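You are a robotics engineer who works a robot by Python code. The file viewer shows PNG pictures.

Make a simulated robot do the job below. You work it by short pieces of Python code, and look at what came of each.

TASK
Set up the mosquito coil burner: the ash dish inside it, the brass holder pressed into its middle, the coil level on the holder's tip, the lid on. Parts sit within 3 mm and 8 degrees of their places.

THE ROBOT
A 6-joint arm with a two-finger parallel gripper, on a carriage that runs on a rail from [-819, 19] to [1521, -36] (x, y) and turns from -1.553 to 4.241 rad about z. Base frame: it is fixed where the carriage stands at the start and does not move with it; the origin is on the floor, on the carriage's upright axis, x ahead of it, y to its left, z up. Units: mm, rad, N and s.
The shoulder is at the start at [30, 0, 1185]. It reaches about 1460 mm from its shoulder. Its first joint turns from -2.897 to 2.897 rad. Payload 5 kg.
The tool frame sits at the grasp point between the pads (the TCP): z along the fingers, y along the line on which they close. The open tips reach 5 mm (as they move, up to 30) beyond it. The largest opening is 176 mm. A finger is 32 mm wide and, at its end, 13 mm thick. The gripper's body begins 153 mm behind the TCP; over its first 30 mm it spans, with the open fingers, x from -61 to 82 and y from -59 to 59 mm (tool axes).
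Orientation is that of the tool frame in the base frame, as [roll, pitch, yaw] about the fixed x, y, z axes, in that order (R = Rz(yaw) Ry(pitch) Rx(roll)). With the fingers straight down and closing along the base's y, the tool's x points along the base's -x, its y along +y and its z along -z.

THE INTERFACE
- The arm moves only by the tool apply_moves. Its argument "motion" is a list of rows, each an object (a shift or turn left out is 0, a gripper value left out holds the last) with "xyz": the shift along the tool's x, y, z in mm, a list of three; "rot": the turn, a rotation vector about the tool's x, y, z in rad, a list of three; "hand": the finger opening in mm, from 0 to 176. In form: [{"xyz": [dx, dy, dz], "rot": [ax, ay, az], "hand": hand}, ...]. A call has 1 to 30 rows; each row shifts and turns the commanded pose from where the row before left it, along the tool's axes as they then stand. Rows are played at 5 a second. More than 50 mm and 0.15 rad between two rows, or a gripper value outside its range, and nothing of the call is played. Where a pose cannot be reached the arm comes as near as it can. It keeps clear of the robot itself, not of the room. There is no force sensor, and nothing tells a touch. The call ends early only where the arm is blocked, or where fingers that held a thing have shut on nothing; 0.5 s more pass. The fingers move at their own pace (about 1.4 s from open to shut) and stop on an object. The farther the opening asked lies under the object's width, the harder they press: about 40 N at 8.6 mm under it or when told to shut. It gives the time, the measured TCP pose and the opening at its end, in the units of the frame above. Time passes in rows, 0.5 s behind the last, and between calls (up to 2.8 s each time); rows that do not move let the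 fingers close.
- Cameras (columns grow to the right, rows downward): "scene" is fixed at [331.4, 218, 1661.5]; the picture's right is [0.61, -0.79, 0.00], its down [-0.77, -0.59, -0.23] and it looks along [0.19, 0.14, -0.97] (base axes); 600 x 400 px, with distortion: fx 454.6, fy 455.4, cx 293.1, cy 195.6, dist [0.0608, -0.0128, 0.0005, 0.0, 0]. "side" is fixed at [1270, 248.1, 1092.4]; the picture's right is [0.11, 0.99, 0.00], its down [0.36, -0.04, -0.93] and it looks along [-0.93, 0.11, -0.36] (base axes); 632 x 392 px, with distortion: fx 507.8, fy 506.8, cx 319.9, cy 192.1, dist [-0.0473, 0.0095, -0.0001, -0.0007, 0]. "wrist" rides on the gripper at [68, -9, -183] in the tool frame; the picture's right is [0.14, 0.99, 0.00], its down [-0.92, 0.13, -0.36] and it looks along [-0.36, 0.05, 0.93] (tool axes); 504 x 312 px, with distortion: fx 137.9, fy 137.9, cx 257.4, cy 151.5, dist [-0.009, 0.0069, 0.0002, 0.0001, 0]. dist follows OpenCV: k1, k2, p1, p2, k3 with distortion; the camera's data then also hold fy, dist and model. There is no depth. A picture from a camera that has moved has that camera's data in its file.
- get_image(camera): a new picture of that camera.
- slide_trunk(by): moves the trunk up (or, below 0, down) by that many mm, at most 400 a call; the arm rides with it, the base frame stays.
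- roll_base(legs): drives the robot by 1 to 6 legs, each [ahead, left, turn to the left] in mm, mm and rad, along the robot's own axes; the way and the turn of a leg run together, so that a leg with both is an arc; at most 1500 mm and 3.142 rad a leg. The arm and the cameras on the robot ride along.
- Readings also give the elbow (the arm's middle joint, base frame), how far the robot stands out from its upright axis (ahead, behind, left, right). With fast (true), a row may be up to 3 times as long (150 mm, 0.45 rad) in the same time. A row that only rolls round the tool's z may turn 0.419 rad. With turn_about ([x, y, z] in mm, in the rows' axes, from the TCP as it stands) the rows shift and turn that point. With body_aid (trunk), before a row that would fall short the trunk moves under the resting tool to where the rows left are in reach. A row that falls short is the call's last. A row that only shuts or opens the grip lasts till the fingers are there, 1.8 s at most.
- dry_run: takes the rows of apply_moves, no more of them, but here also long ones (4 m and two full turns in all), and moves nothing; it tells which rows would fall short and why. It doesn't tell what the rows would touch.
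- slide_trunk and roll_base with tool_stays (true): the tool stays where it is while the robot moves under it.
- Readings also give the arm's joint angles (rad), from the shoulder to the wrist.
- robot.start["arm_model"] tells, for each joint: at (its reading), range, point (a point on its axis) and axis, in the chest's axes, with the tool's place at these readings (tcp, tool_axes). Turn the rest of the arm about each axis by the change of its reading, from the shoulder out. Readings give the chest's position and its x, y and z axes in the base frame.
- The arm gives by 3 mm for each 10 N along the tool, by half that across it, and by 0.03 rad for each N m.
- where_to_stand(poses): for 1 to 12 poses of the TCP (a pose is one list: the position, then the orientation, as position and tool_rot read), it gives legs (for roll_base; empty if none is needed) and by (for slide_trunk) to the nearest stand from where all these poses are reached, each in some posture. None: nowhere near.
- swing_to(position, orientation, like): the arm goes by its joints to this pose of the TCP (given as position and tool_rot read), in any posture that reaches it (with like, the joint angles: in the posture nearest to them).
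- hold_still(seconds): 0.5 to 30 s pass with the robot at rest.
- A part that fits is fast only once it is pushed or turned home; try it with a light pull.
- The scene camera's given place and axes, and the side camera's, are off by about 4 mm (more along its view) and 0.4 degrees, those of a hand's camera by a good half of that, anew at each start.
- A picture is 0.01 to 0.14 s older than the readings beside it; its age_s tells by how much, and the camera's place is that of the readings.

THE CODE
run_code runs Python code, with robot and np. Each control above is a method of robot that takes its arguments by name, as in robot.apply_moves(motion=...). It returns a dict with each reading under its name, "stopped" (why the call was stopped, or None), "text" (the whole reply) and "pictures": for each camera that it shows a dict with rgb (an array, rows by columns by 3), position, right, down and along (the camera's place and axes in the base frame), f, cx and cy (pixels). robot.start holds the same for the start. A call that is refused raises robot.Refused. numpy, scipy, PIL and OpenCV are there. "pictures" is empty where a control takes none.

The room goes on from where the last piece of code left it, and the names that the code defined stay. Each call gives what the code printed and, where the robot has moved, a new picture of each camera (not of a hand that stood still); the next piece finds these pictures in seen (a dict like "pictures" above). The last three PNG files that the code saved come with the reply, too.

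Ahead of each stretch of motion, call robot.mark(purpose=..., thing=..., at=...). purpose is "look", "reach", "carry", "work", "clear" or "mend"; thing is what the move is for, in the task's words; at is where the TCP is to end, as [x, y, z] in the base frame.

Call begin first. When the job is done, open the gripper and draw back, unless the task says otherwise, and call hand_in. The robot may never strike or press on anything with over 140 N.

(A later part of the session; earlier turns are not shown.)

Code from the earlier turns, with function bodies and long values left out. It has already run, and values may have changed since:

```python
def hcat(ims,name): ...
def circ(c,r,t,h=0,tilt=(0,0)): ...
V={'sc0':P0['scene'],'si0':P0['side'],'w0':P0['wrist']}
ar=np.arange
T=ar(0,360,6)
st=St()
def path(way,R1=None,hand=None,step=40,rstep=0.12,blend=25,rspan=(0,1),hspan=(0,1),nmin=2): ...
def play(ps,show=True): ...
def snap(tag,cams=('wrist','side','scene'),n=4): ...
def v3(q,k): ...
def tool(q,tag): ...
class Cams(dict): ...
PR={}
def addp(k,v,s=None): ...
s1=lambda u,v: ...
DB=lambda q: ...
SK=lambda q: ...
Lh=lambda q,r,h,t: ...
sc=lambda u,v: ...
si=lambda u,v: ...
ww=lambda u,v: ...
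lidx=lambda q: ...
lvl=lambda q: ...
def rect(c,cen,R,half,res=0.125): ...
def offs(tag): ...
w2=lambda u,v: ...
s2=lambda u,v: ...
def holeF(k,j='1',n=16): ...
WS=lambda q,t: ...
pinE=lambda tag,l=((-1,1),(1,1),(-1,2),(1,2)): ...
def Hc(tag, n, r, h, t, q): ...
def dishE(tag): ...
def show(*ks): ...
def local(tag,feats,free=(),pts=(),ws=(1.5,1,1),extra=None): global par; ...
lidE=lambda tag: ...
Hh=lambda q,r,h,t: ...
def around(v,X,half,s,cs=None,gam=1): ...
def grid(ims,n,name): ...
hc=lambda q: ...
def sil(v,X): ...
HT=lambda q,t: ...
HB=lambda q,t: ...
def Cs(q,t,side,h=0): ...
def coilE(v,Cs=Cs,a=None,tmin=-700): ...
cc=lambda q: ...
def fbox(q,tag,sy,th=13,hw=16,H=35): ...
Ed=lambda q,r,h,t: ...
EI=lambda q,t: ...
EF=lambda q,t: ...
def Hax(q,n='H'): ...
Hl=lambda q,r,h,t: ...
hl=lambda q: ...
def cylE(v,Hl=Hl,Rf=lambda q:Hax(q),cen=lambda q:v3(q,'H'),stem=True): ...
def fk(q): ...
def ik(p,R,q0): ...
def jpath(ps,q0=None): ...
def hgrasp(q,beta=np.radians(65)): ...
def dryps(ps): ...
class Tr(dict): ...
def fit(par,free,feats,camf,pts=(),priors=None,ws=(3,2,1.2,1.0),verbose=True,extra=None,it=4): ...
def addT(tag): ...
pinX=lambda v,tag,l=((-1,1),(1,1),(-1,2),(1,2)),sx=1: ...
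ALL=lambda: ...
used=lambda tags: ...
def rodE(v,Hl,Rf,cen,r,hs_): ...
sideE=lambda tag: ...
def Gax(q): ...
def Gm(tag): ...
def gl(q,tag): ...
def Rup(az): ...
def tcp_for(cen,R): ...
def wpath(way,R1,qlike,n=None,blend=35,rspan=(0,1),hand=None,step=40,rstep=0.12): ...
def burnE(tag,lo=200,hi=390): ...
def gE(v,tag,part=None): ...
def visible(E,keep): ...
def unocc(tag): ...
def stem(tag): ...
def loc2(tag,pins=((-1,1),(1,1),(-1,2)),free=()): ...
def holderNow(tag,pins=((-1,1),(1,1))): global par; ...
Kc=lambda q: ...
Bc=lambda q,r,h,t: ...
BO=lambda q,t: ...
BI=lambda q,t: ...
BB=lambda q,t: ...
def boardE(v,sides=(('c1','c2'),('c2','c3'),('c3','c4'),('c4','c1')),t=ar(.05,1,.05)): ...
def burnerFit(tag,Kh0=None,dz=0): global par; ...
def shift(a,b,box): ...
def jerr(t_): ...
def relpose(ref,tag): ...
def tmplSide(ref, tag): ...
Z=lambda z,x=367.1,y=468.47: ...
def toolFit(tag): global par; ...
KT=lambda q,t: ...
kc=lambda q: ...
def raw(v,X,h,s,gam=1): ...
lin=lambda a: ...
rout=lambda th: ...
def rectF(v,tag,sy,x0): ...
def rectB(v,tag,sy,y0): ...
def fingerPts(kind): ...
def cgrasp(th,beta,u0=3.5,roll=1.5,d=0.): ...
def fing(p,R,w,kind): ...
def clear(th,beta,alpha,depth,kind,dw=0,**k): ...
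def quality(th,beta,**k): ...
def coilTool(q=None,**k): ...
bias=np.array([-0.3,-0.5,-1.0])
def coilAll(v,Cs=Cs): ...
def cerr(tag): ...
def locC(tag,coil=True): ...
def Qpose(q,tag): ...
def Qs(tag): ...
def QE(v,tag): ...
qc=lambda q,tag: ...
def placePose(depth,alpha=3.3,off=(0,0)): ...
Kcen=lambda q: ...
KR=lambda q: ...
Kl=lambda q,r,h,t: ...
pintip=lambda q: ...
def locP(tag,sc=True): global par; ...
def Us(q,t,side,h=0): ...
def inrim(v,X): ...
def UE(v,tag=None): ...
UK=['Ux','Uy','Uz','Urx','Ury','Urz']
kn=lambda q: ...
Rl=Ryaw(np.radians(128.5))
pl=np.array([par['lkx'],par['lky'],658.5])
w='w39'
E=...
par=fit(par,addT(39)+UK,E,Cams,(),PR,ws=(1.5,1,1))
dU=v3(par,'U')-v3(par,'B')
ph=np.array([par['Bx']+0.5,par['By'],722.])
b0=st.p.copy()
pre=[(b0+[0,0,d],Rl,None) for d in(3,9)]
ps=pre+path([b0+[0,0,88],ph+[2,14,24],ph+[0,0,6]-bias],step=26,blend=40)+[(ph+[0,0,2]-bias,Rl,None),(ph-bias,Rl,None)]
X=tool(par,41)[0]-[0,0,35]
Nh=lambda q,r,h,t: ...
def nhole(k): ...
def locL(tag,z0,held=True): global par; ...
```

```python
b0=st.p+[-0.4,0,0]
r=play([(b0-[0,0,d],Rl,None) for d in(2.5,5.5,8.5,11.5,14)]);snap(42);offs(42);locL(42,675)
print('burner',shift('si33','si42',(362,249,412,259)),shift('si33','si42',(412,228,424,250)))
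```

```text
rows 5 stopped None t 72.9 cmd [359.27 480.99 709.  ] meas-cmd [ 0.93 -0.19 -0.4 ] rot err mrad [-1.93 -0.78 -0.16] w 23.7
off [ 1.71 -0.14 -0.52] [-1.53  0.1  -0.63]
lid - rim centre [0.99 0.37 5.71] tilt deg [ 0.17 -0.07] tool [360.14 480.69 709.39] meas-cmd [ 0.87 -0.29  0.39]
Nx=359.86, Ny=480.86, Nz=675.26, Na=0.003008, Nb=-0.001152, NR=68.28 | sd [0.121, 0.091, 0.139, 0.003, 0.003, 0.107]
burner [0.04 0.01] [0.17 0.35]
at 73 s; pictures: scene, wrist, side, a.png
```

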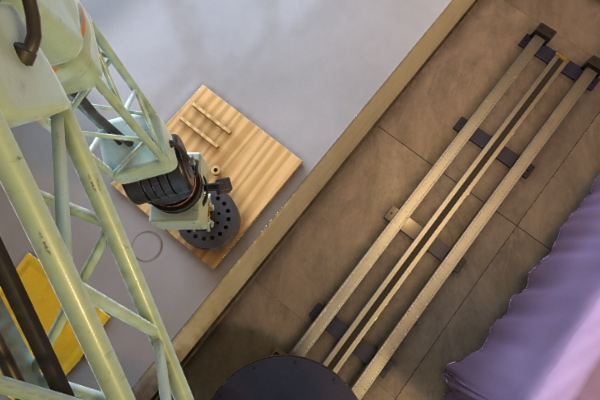

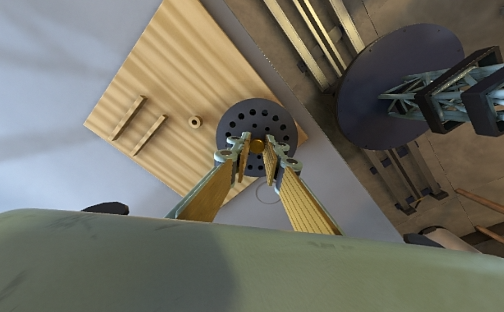

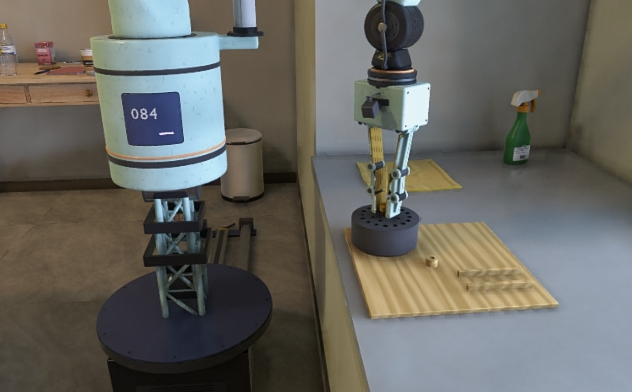

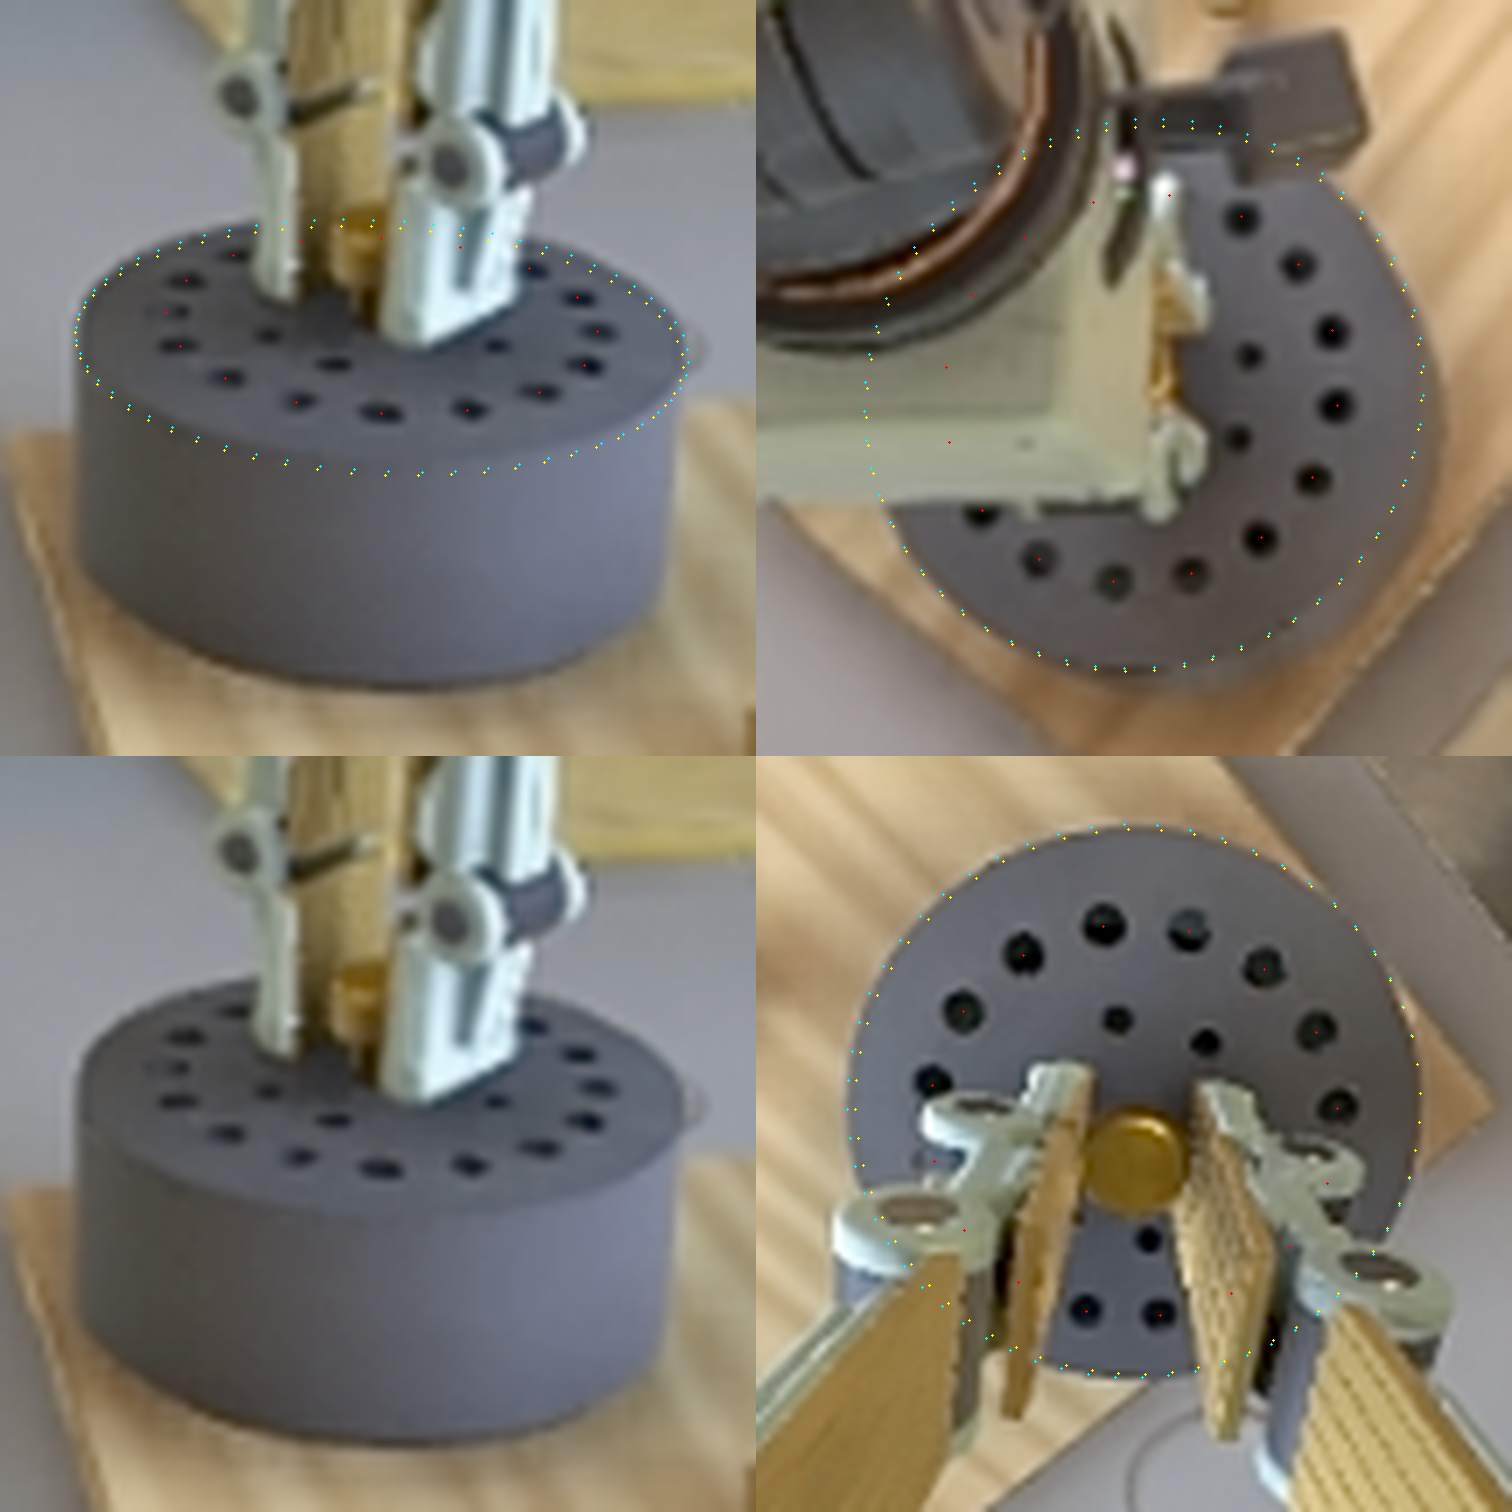

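```python
robot.mark(purpose='work',thing='lid',at=[359.5,480.5,709])
b0=st.p+[-0.5,-0.2,0]
r=play([(b0-[0,0,d],Rl,None) for d in(1.5,3.3,5)]);snap(43);offs(43);locL(43,675)
print('burner',shift('si33','si43',(362,249,412,259)),'lid',shift('si42','si43',(358,218,410,228)))
```

```text
rows 3 stopped None t 73.7 cmd [358.77 480.79 704.  ] meas-cmd [-0.17 -0.19  5.6 ] rot err mrad [-0.58 -2.49 -2.15] w 23.7
off [0.91 0.56 5.55] [-0.57 -1.82 -3.42]
lid - rim centre [0.26 0.78 5.25] tilt deg [ 0.08 -0.05] tool [359.35 481.21 708.85] meas-cmd [0.58 0.42 4.85]
Nx=359.13, Ny=481.27, Nz=674.80, Na=0.00142, Nb=-0.0008034, NR=68.50 | sd [0.12, 0.09, 0.14, 0.003, 0.003, 0.107]
burner [-0.    0.01] lid [0.13 0.04]
at 74 s; pictures: scene, wrist, side, a.png
```

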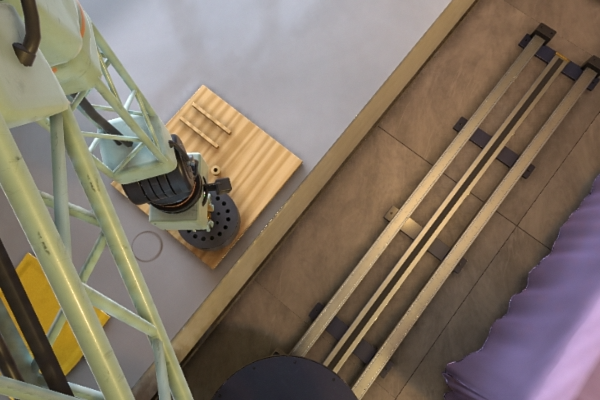

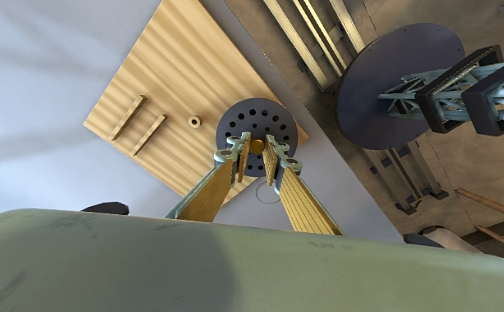

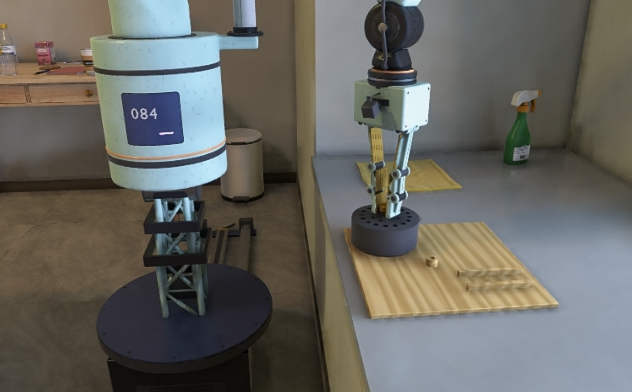

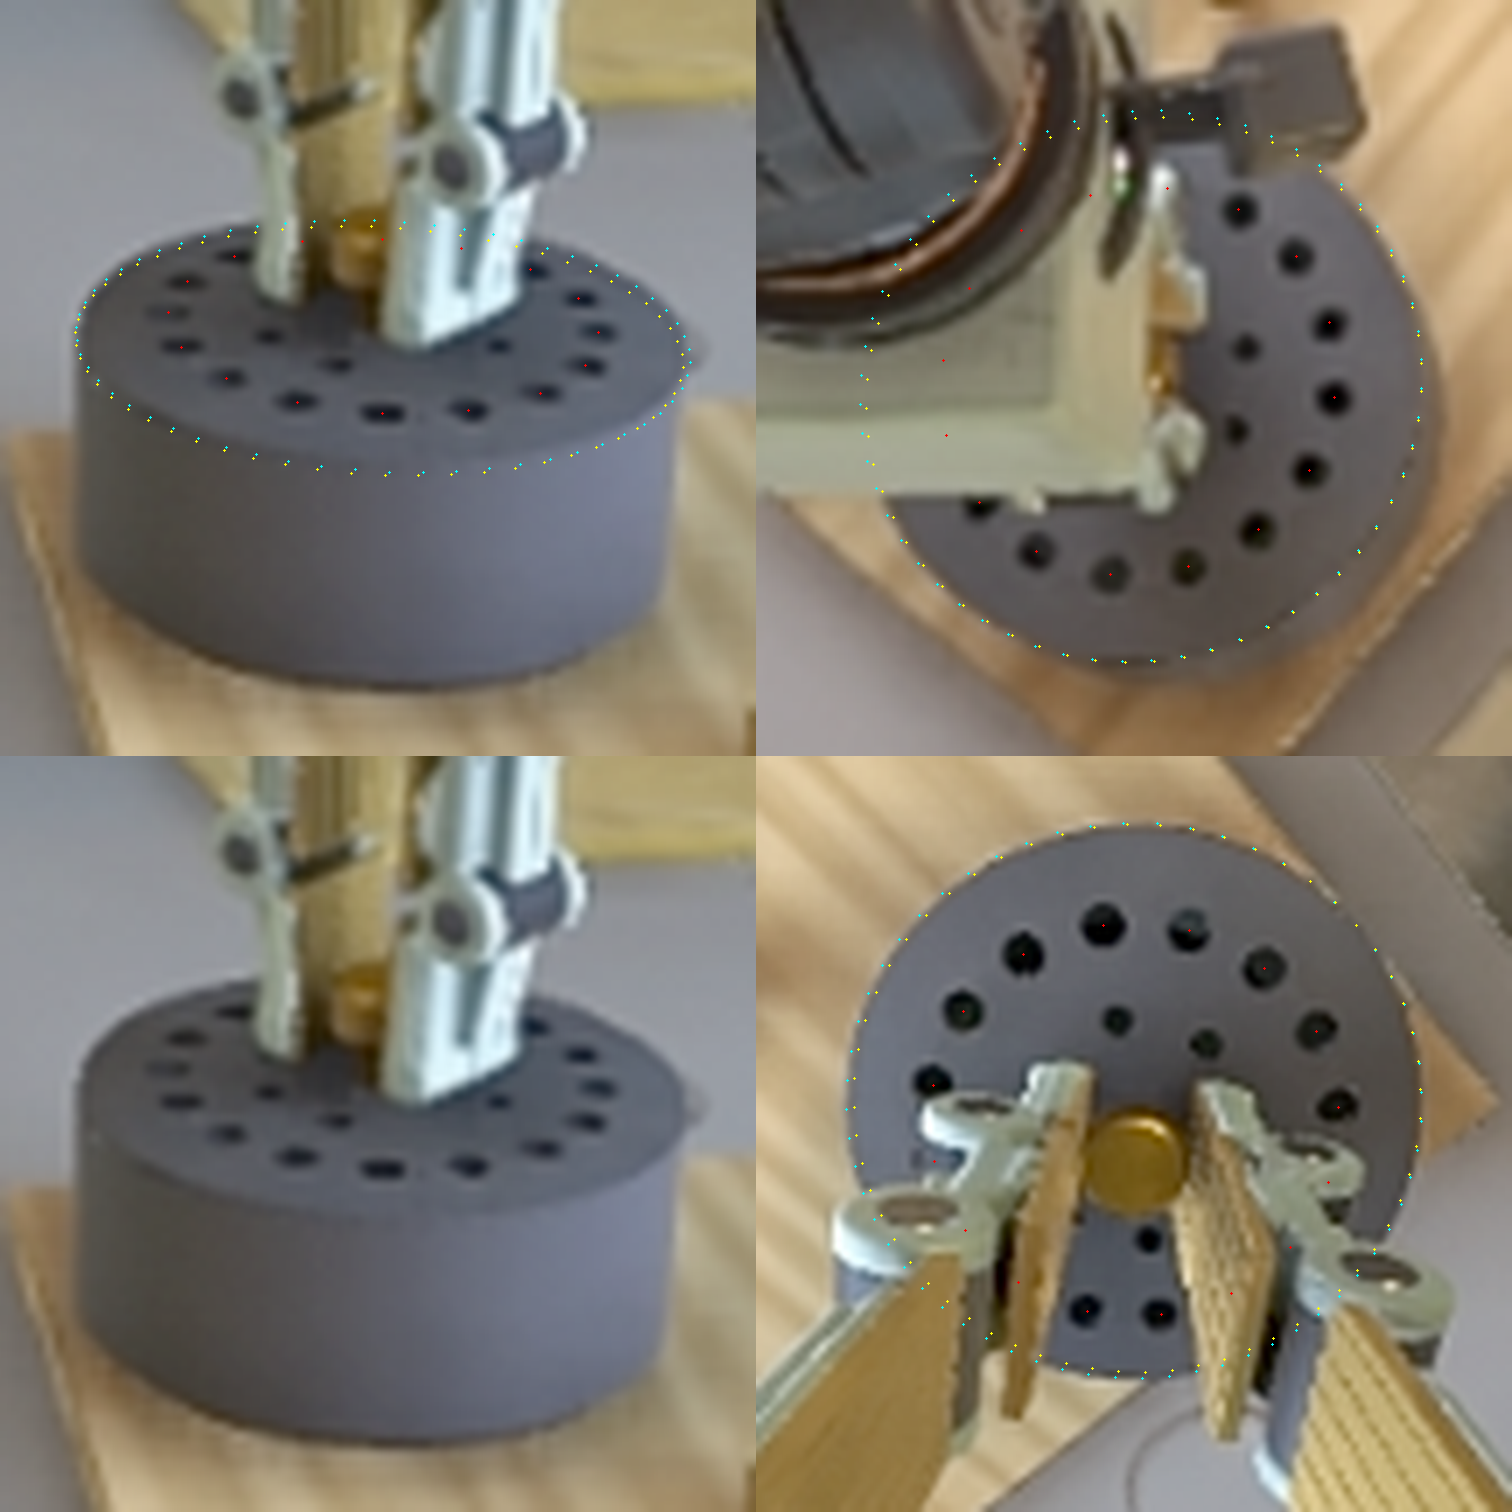

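```python
robot.mark(purpose='clear',thing='lid',at=[359,481,850])
b0=st.p.copy();b1=np.array([b0[0],b0[1],709.])
pre=[(b0+[0,0,2.7],Rl,None),(b1,Rl,None),(b1,Rl,50)]
st.p=b1;ps=pre+path([b1+[0,0,141]],step=34,hand=90);st.p=b0
print(dryps(ps))
r=play(ps);snap(44);offs(44)
w='w44';ks=addT(44);addp('T44w',0,1)
par.update(Nx=par['Bx'],Ny=par['By'],Nz=674.8,Na=0,Nb=0,Np=par['lp1'])
ang=lambda k:(par['lp1']+k*22.5)%360
E=pinX('si44',44)+[(w,WS,ar(0,360,30))]+boardE(w,(('c1','c2'),),ar(.05,.95,.05))+boardE(w,(('c2','c3'),),ar(.05,.5,.05))+[(w,nhole(k),ar(0,360,90)) for k in range(16) if ang(k)>220 or ang(k)<30]+[('si44',nhole(k),np.array([80,100,260,280,0,180])) for k in range(16) if not 130<ang(k)<200]+[('sc44',nhole(k),ar(0,360,60)) for k in range(16) if ang(k)>220 or ang(k)<15]+[('si44',BB,ar(-90,60,8)),('sc44',BB,ar(215,315,10)),(w,BB,ar(290,330,8))]
q=fit(par,ks+['Nx','Ny','Nz','Na','Nb','Np'],E,Cams,(),PR,ws=(1.2,1,1),verbose=False)
print('lid - rim centre',v3(q,'N')-v3(q,'B'),'tilt deg',np.degrees([q['Na'],q['Nb']]))
print('burner',shift('si33','si44',(362,249,412,259)),'board',shift('si0','si44',(535,296,565,314)),'cloth',shift('si0','si44',(440,172,468,196)),'bottle',shift('si0','si44',(500,88,545,168)))
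X=v3(q,'N');hcat([around('si44',X-[0,0,15],44,6,gam=.7),around('sc44',X,44,6,gam=.7),around('w44',X,33,8,gam=.6)],'a.png')
```

```text
every row is in reach
rows 9 stopped None t 76.3 cmd [358.77 480.79 850.  ] meas-cmd [-0.77  1.21  0.4 ] rot err mrad [ 0.05 -3.27 -2.15] w 89.6
off [-0.11  1.63  0.01] [ 0.58 -2.62 -1.91]
lid - rim centre [0.35 0.62 5.34] tilt deg [-0.07  0.09]
burner [-0.01 -0.01] board [ 0.55 -0.15] cloth [0.03 0.01] bottle [0.01 0.03]
at 76 s; pictures: scene, wrist, side, a.png
```

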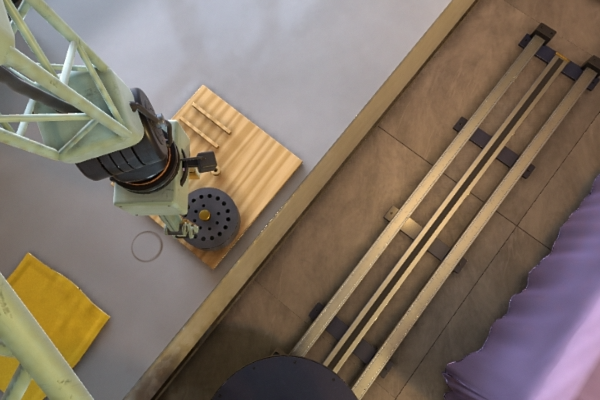

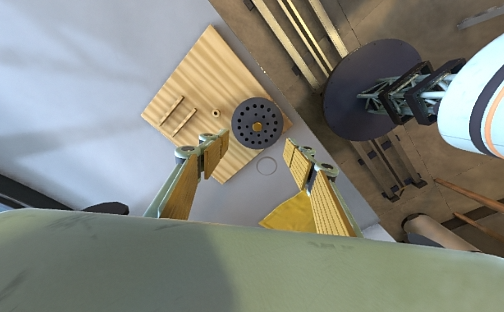

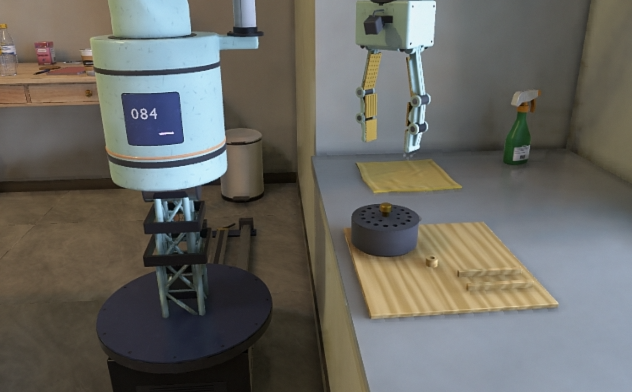

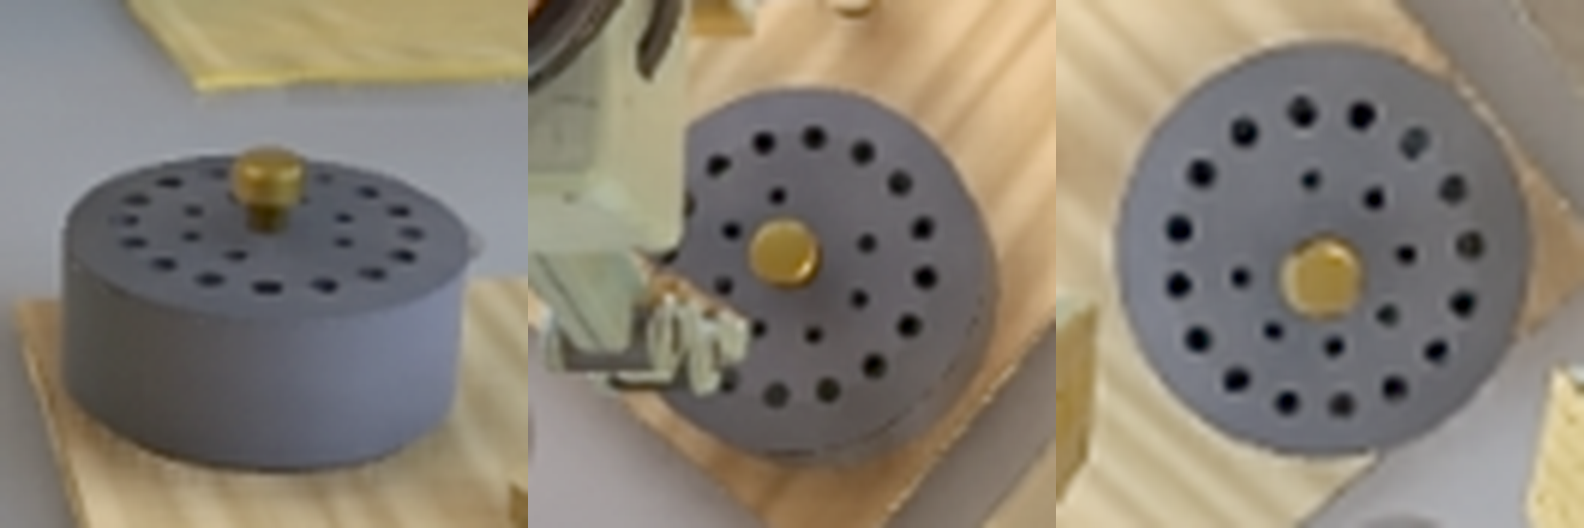

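Request:
hand_in()

```text
Handed in.
```

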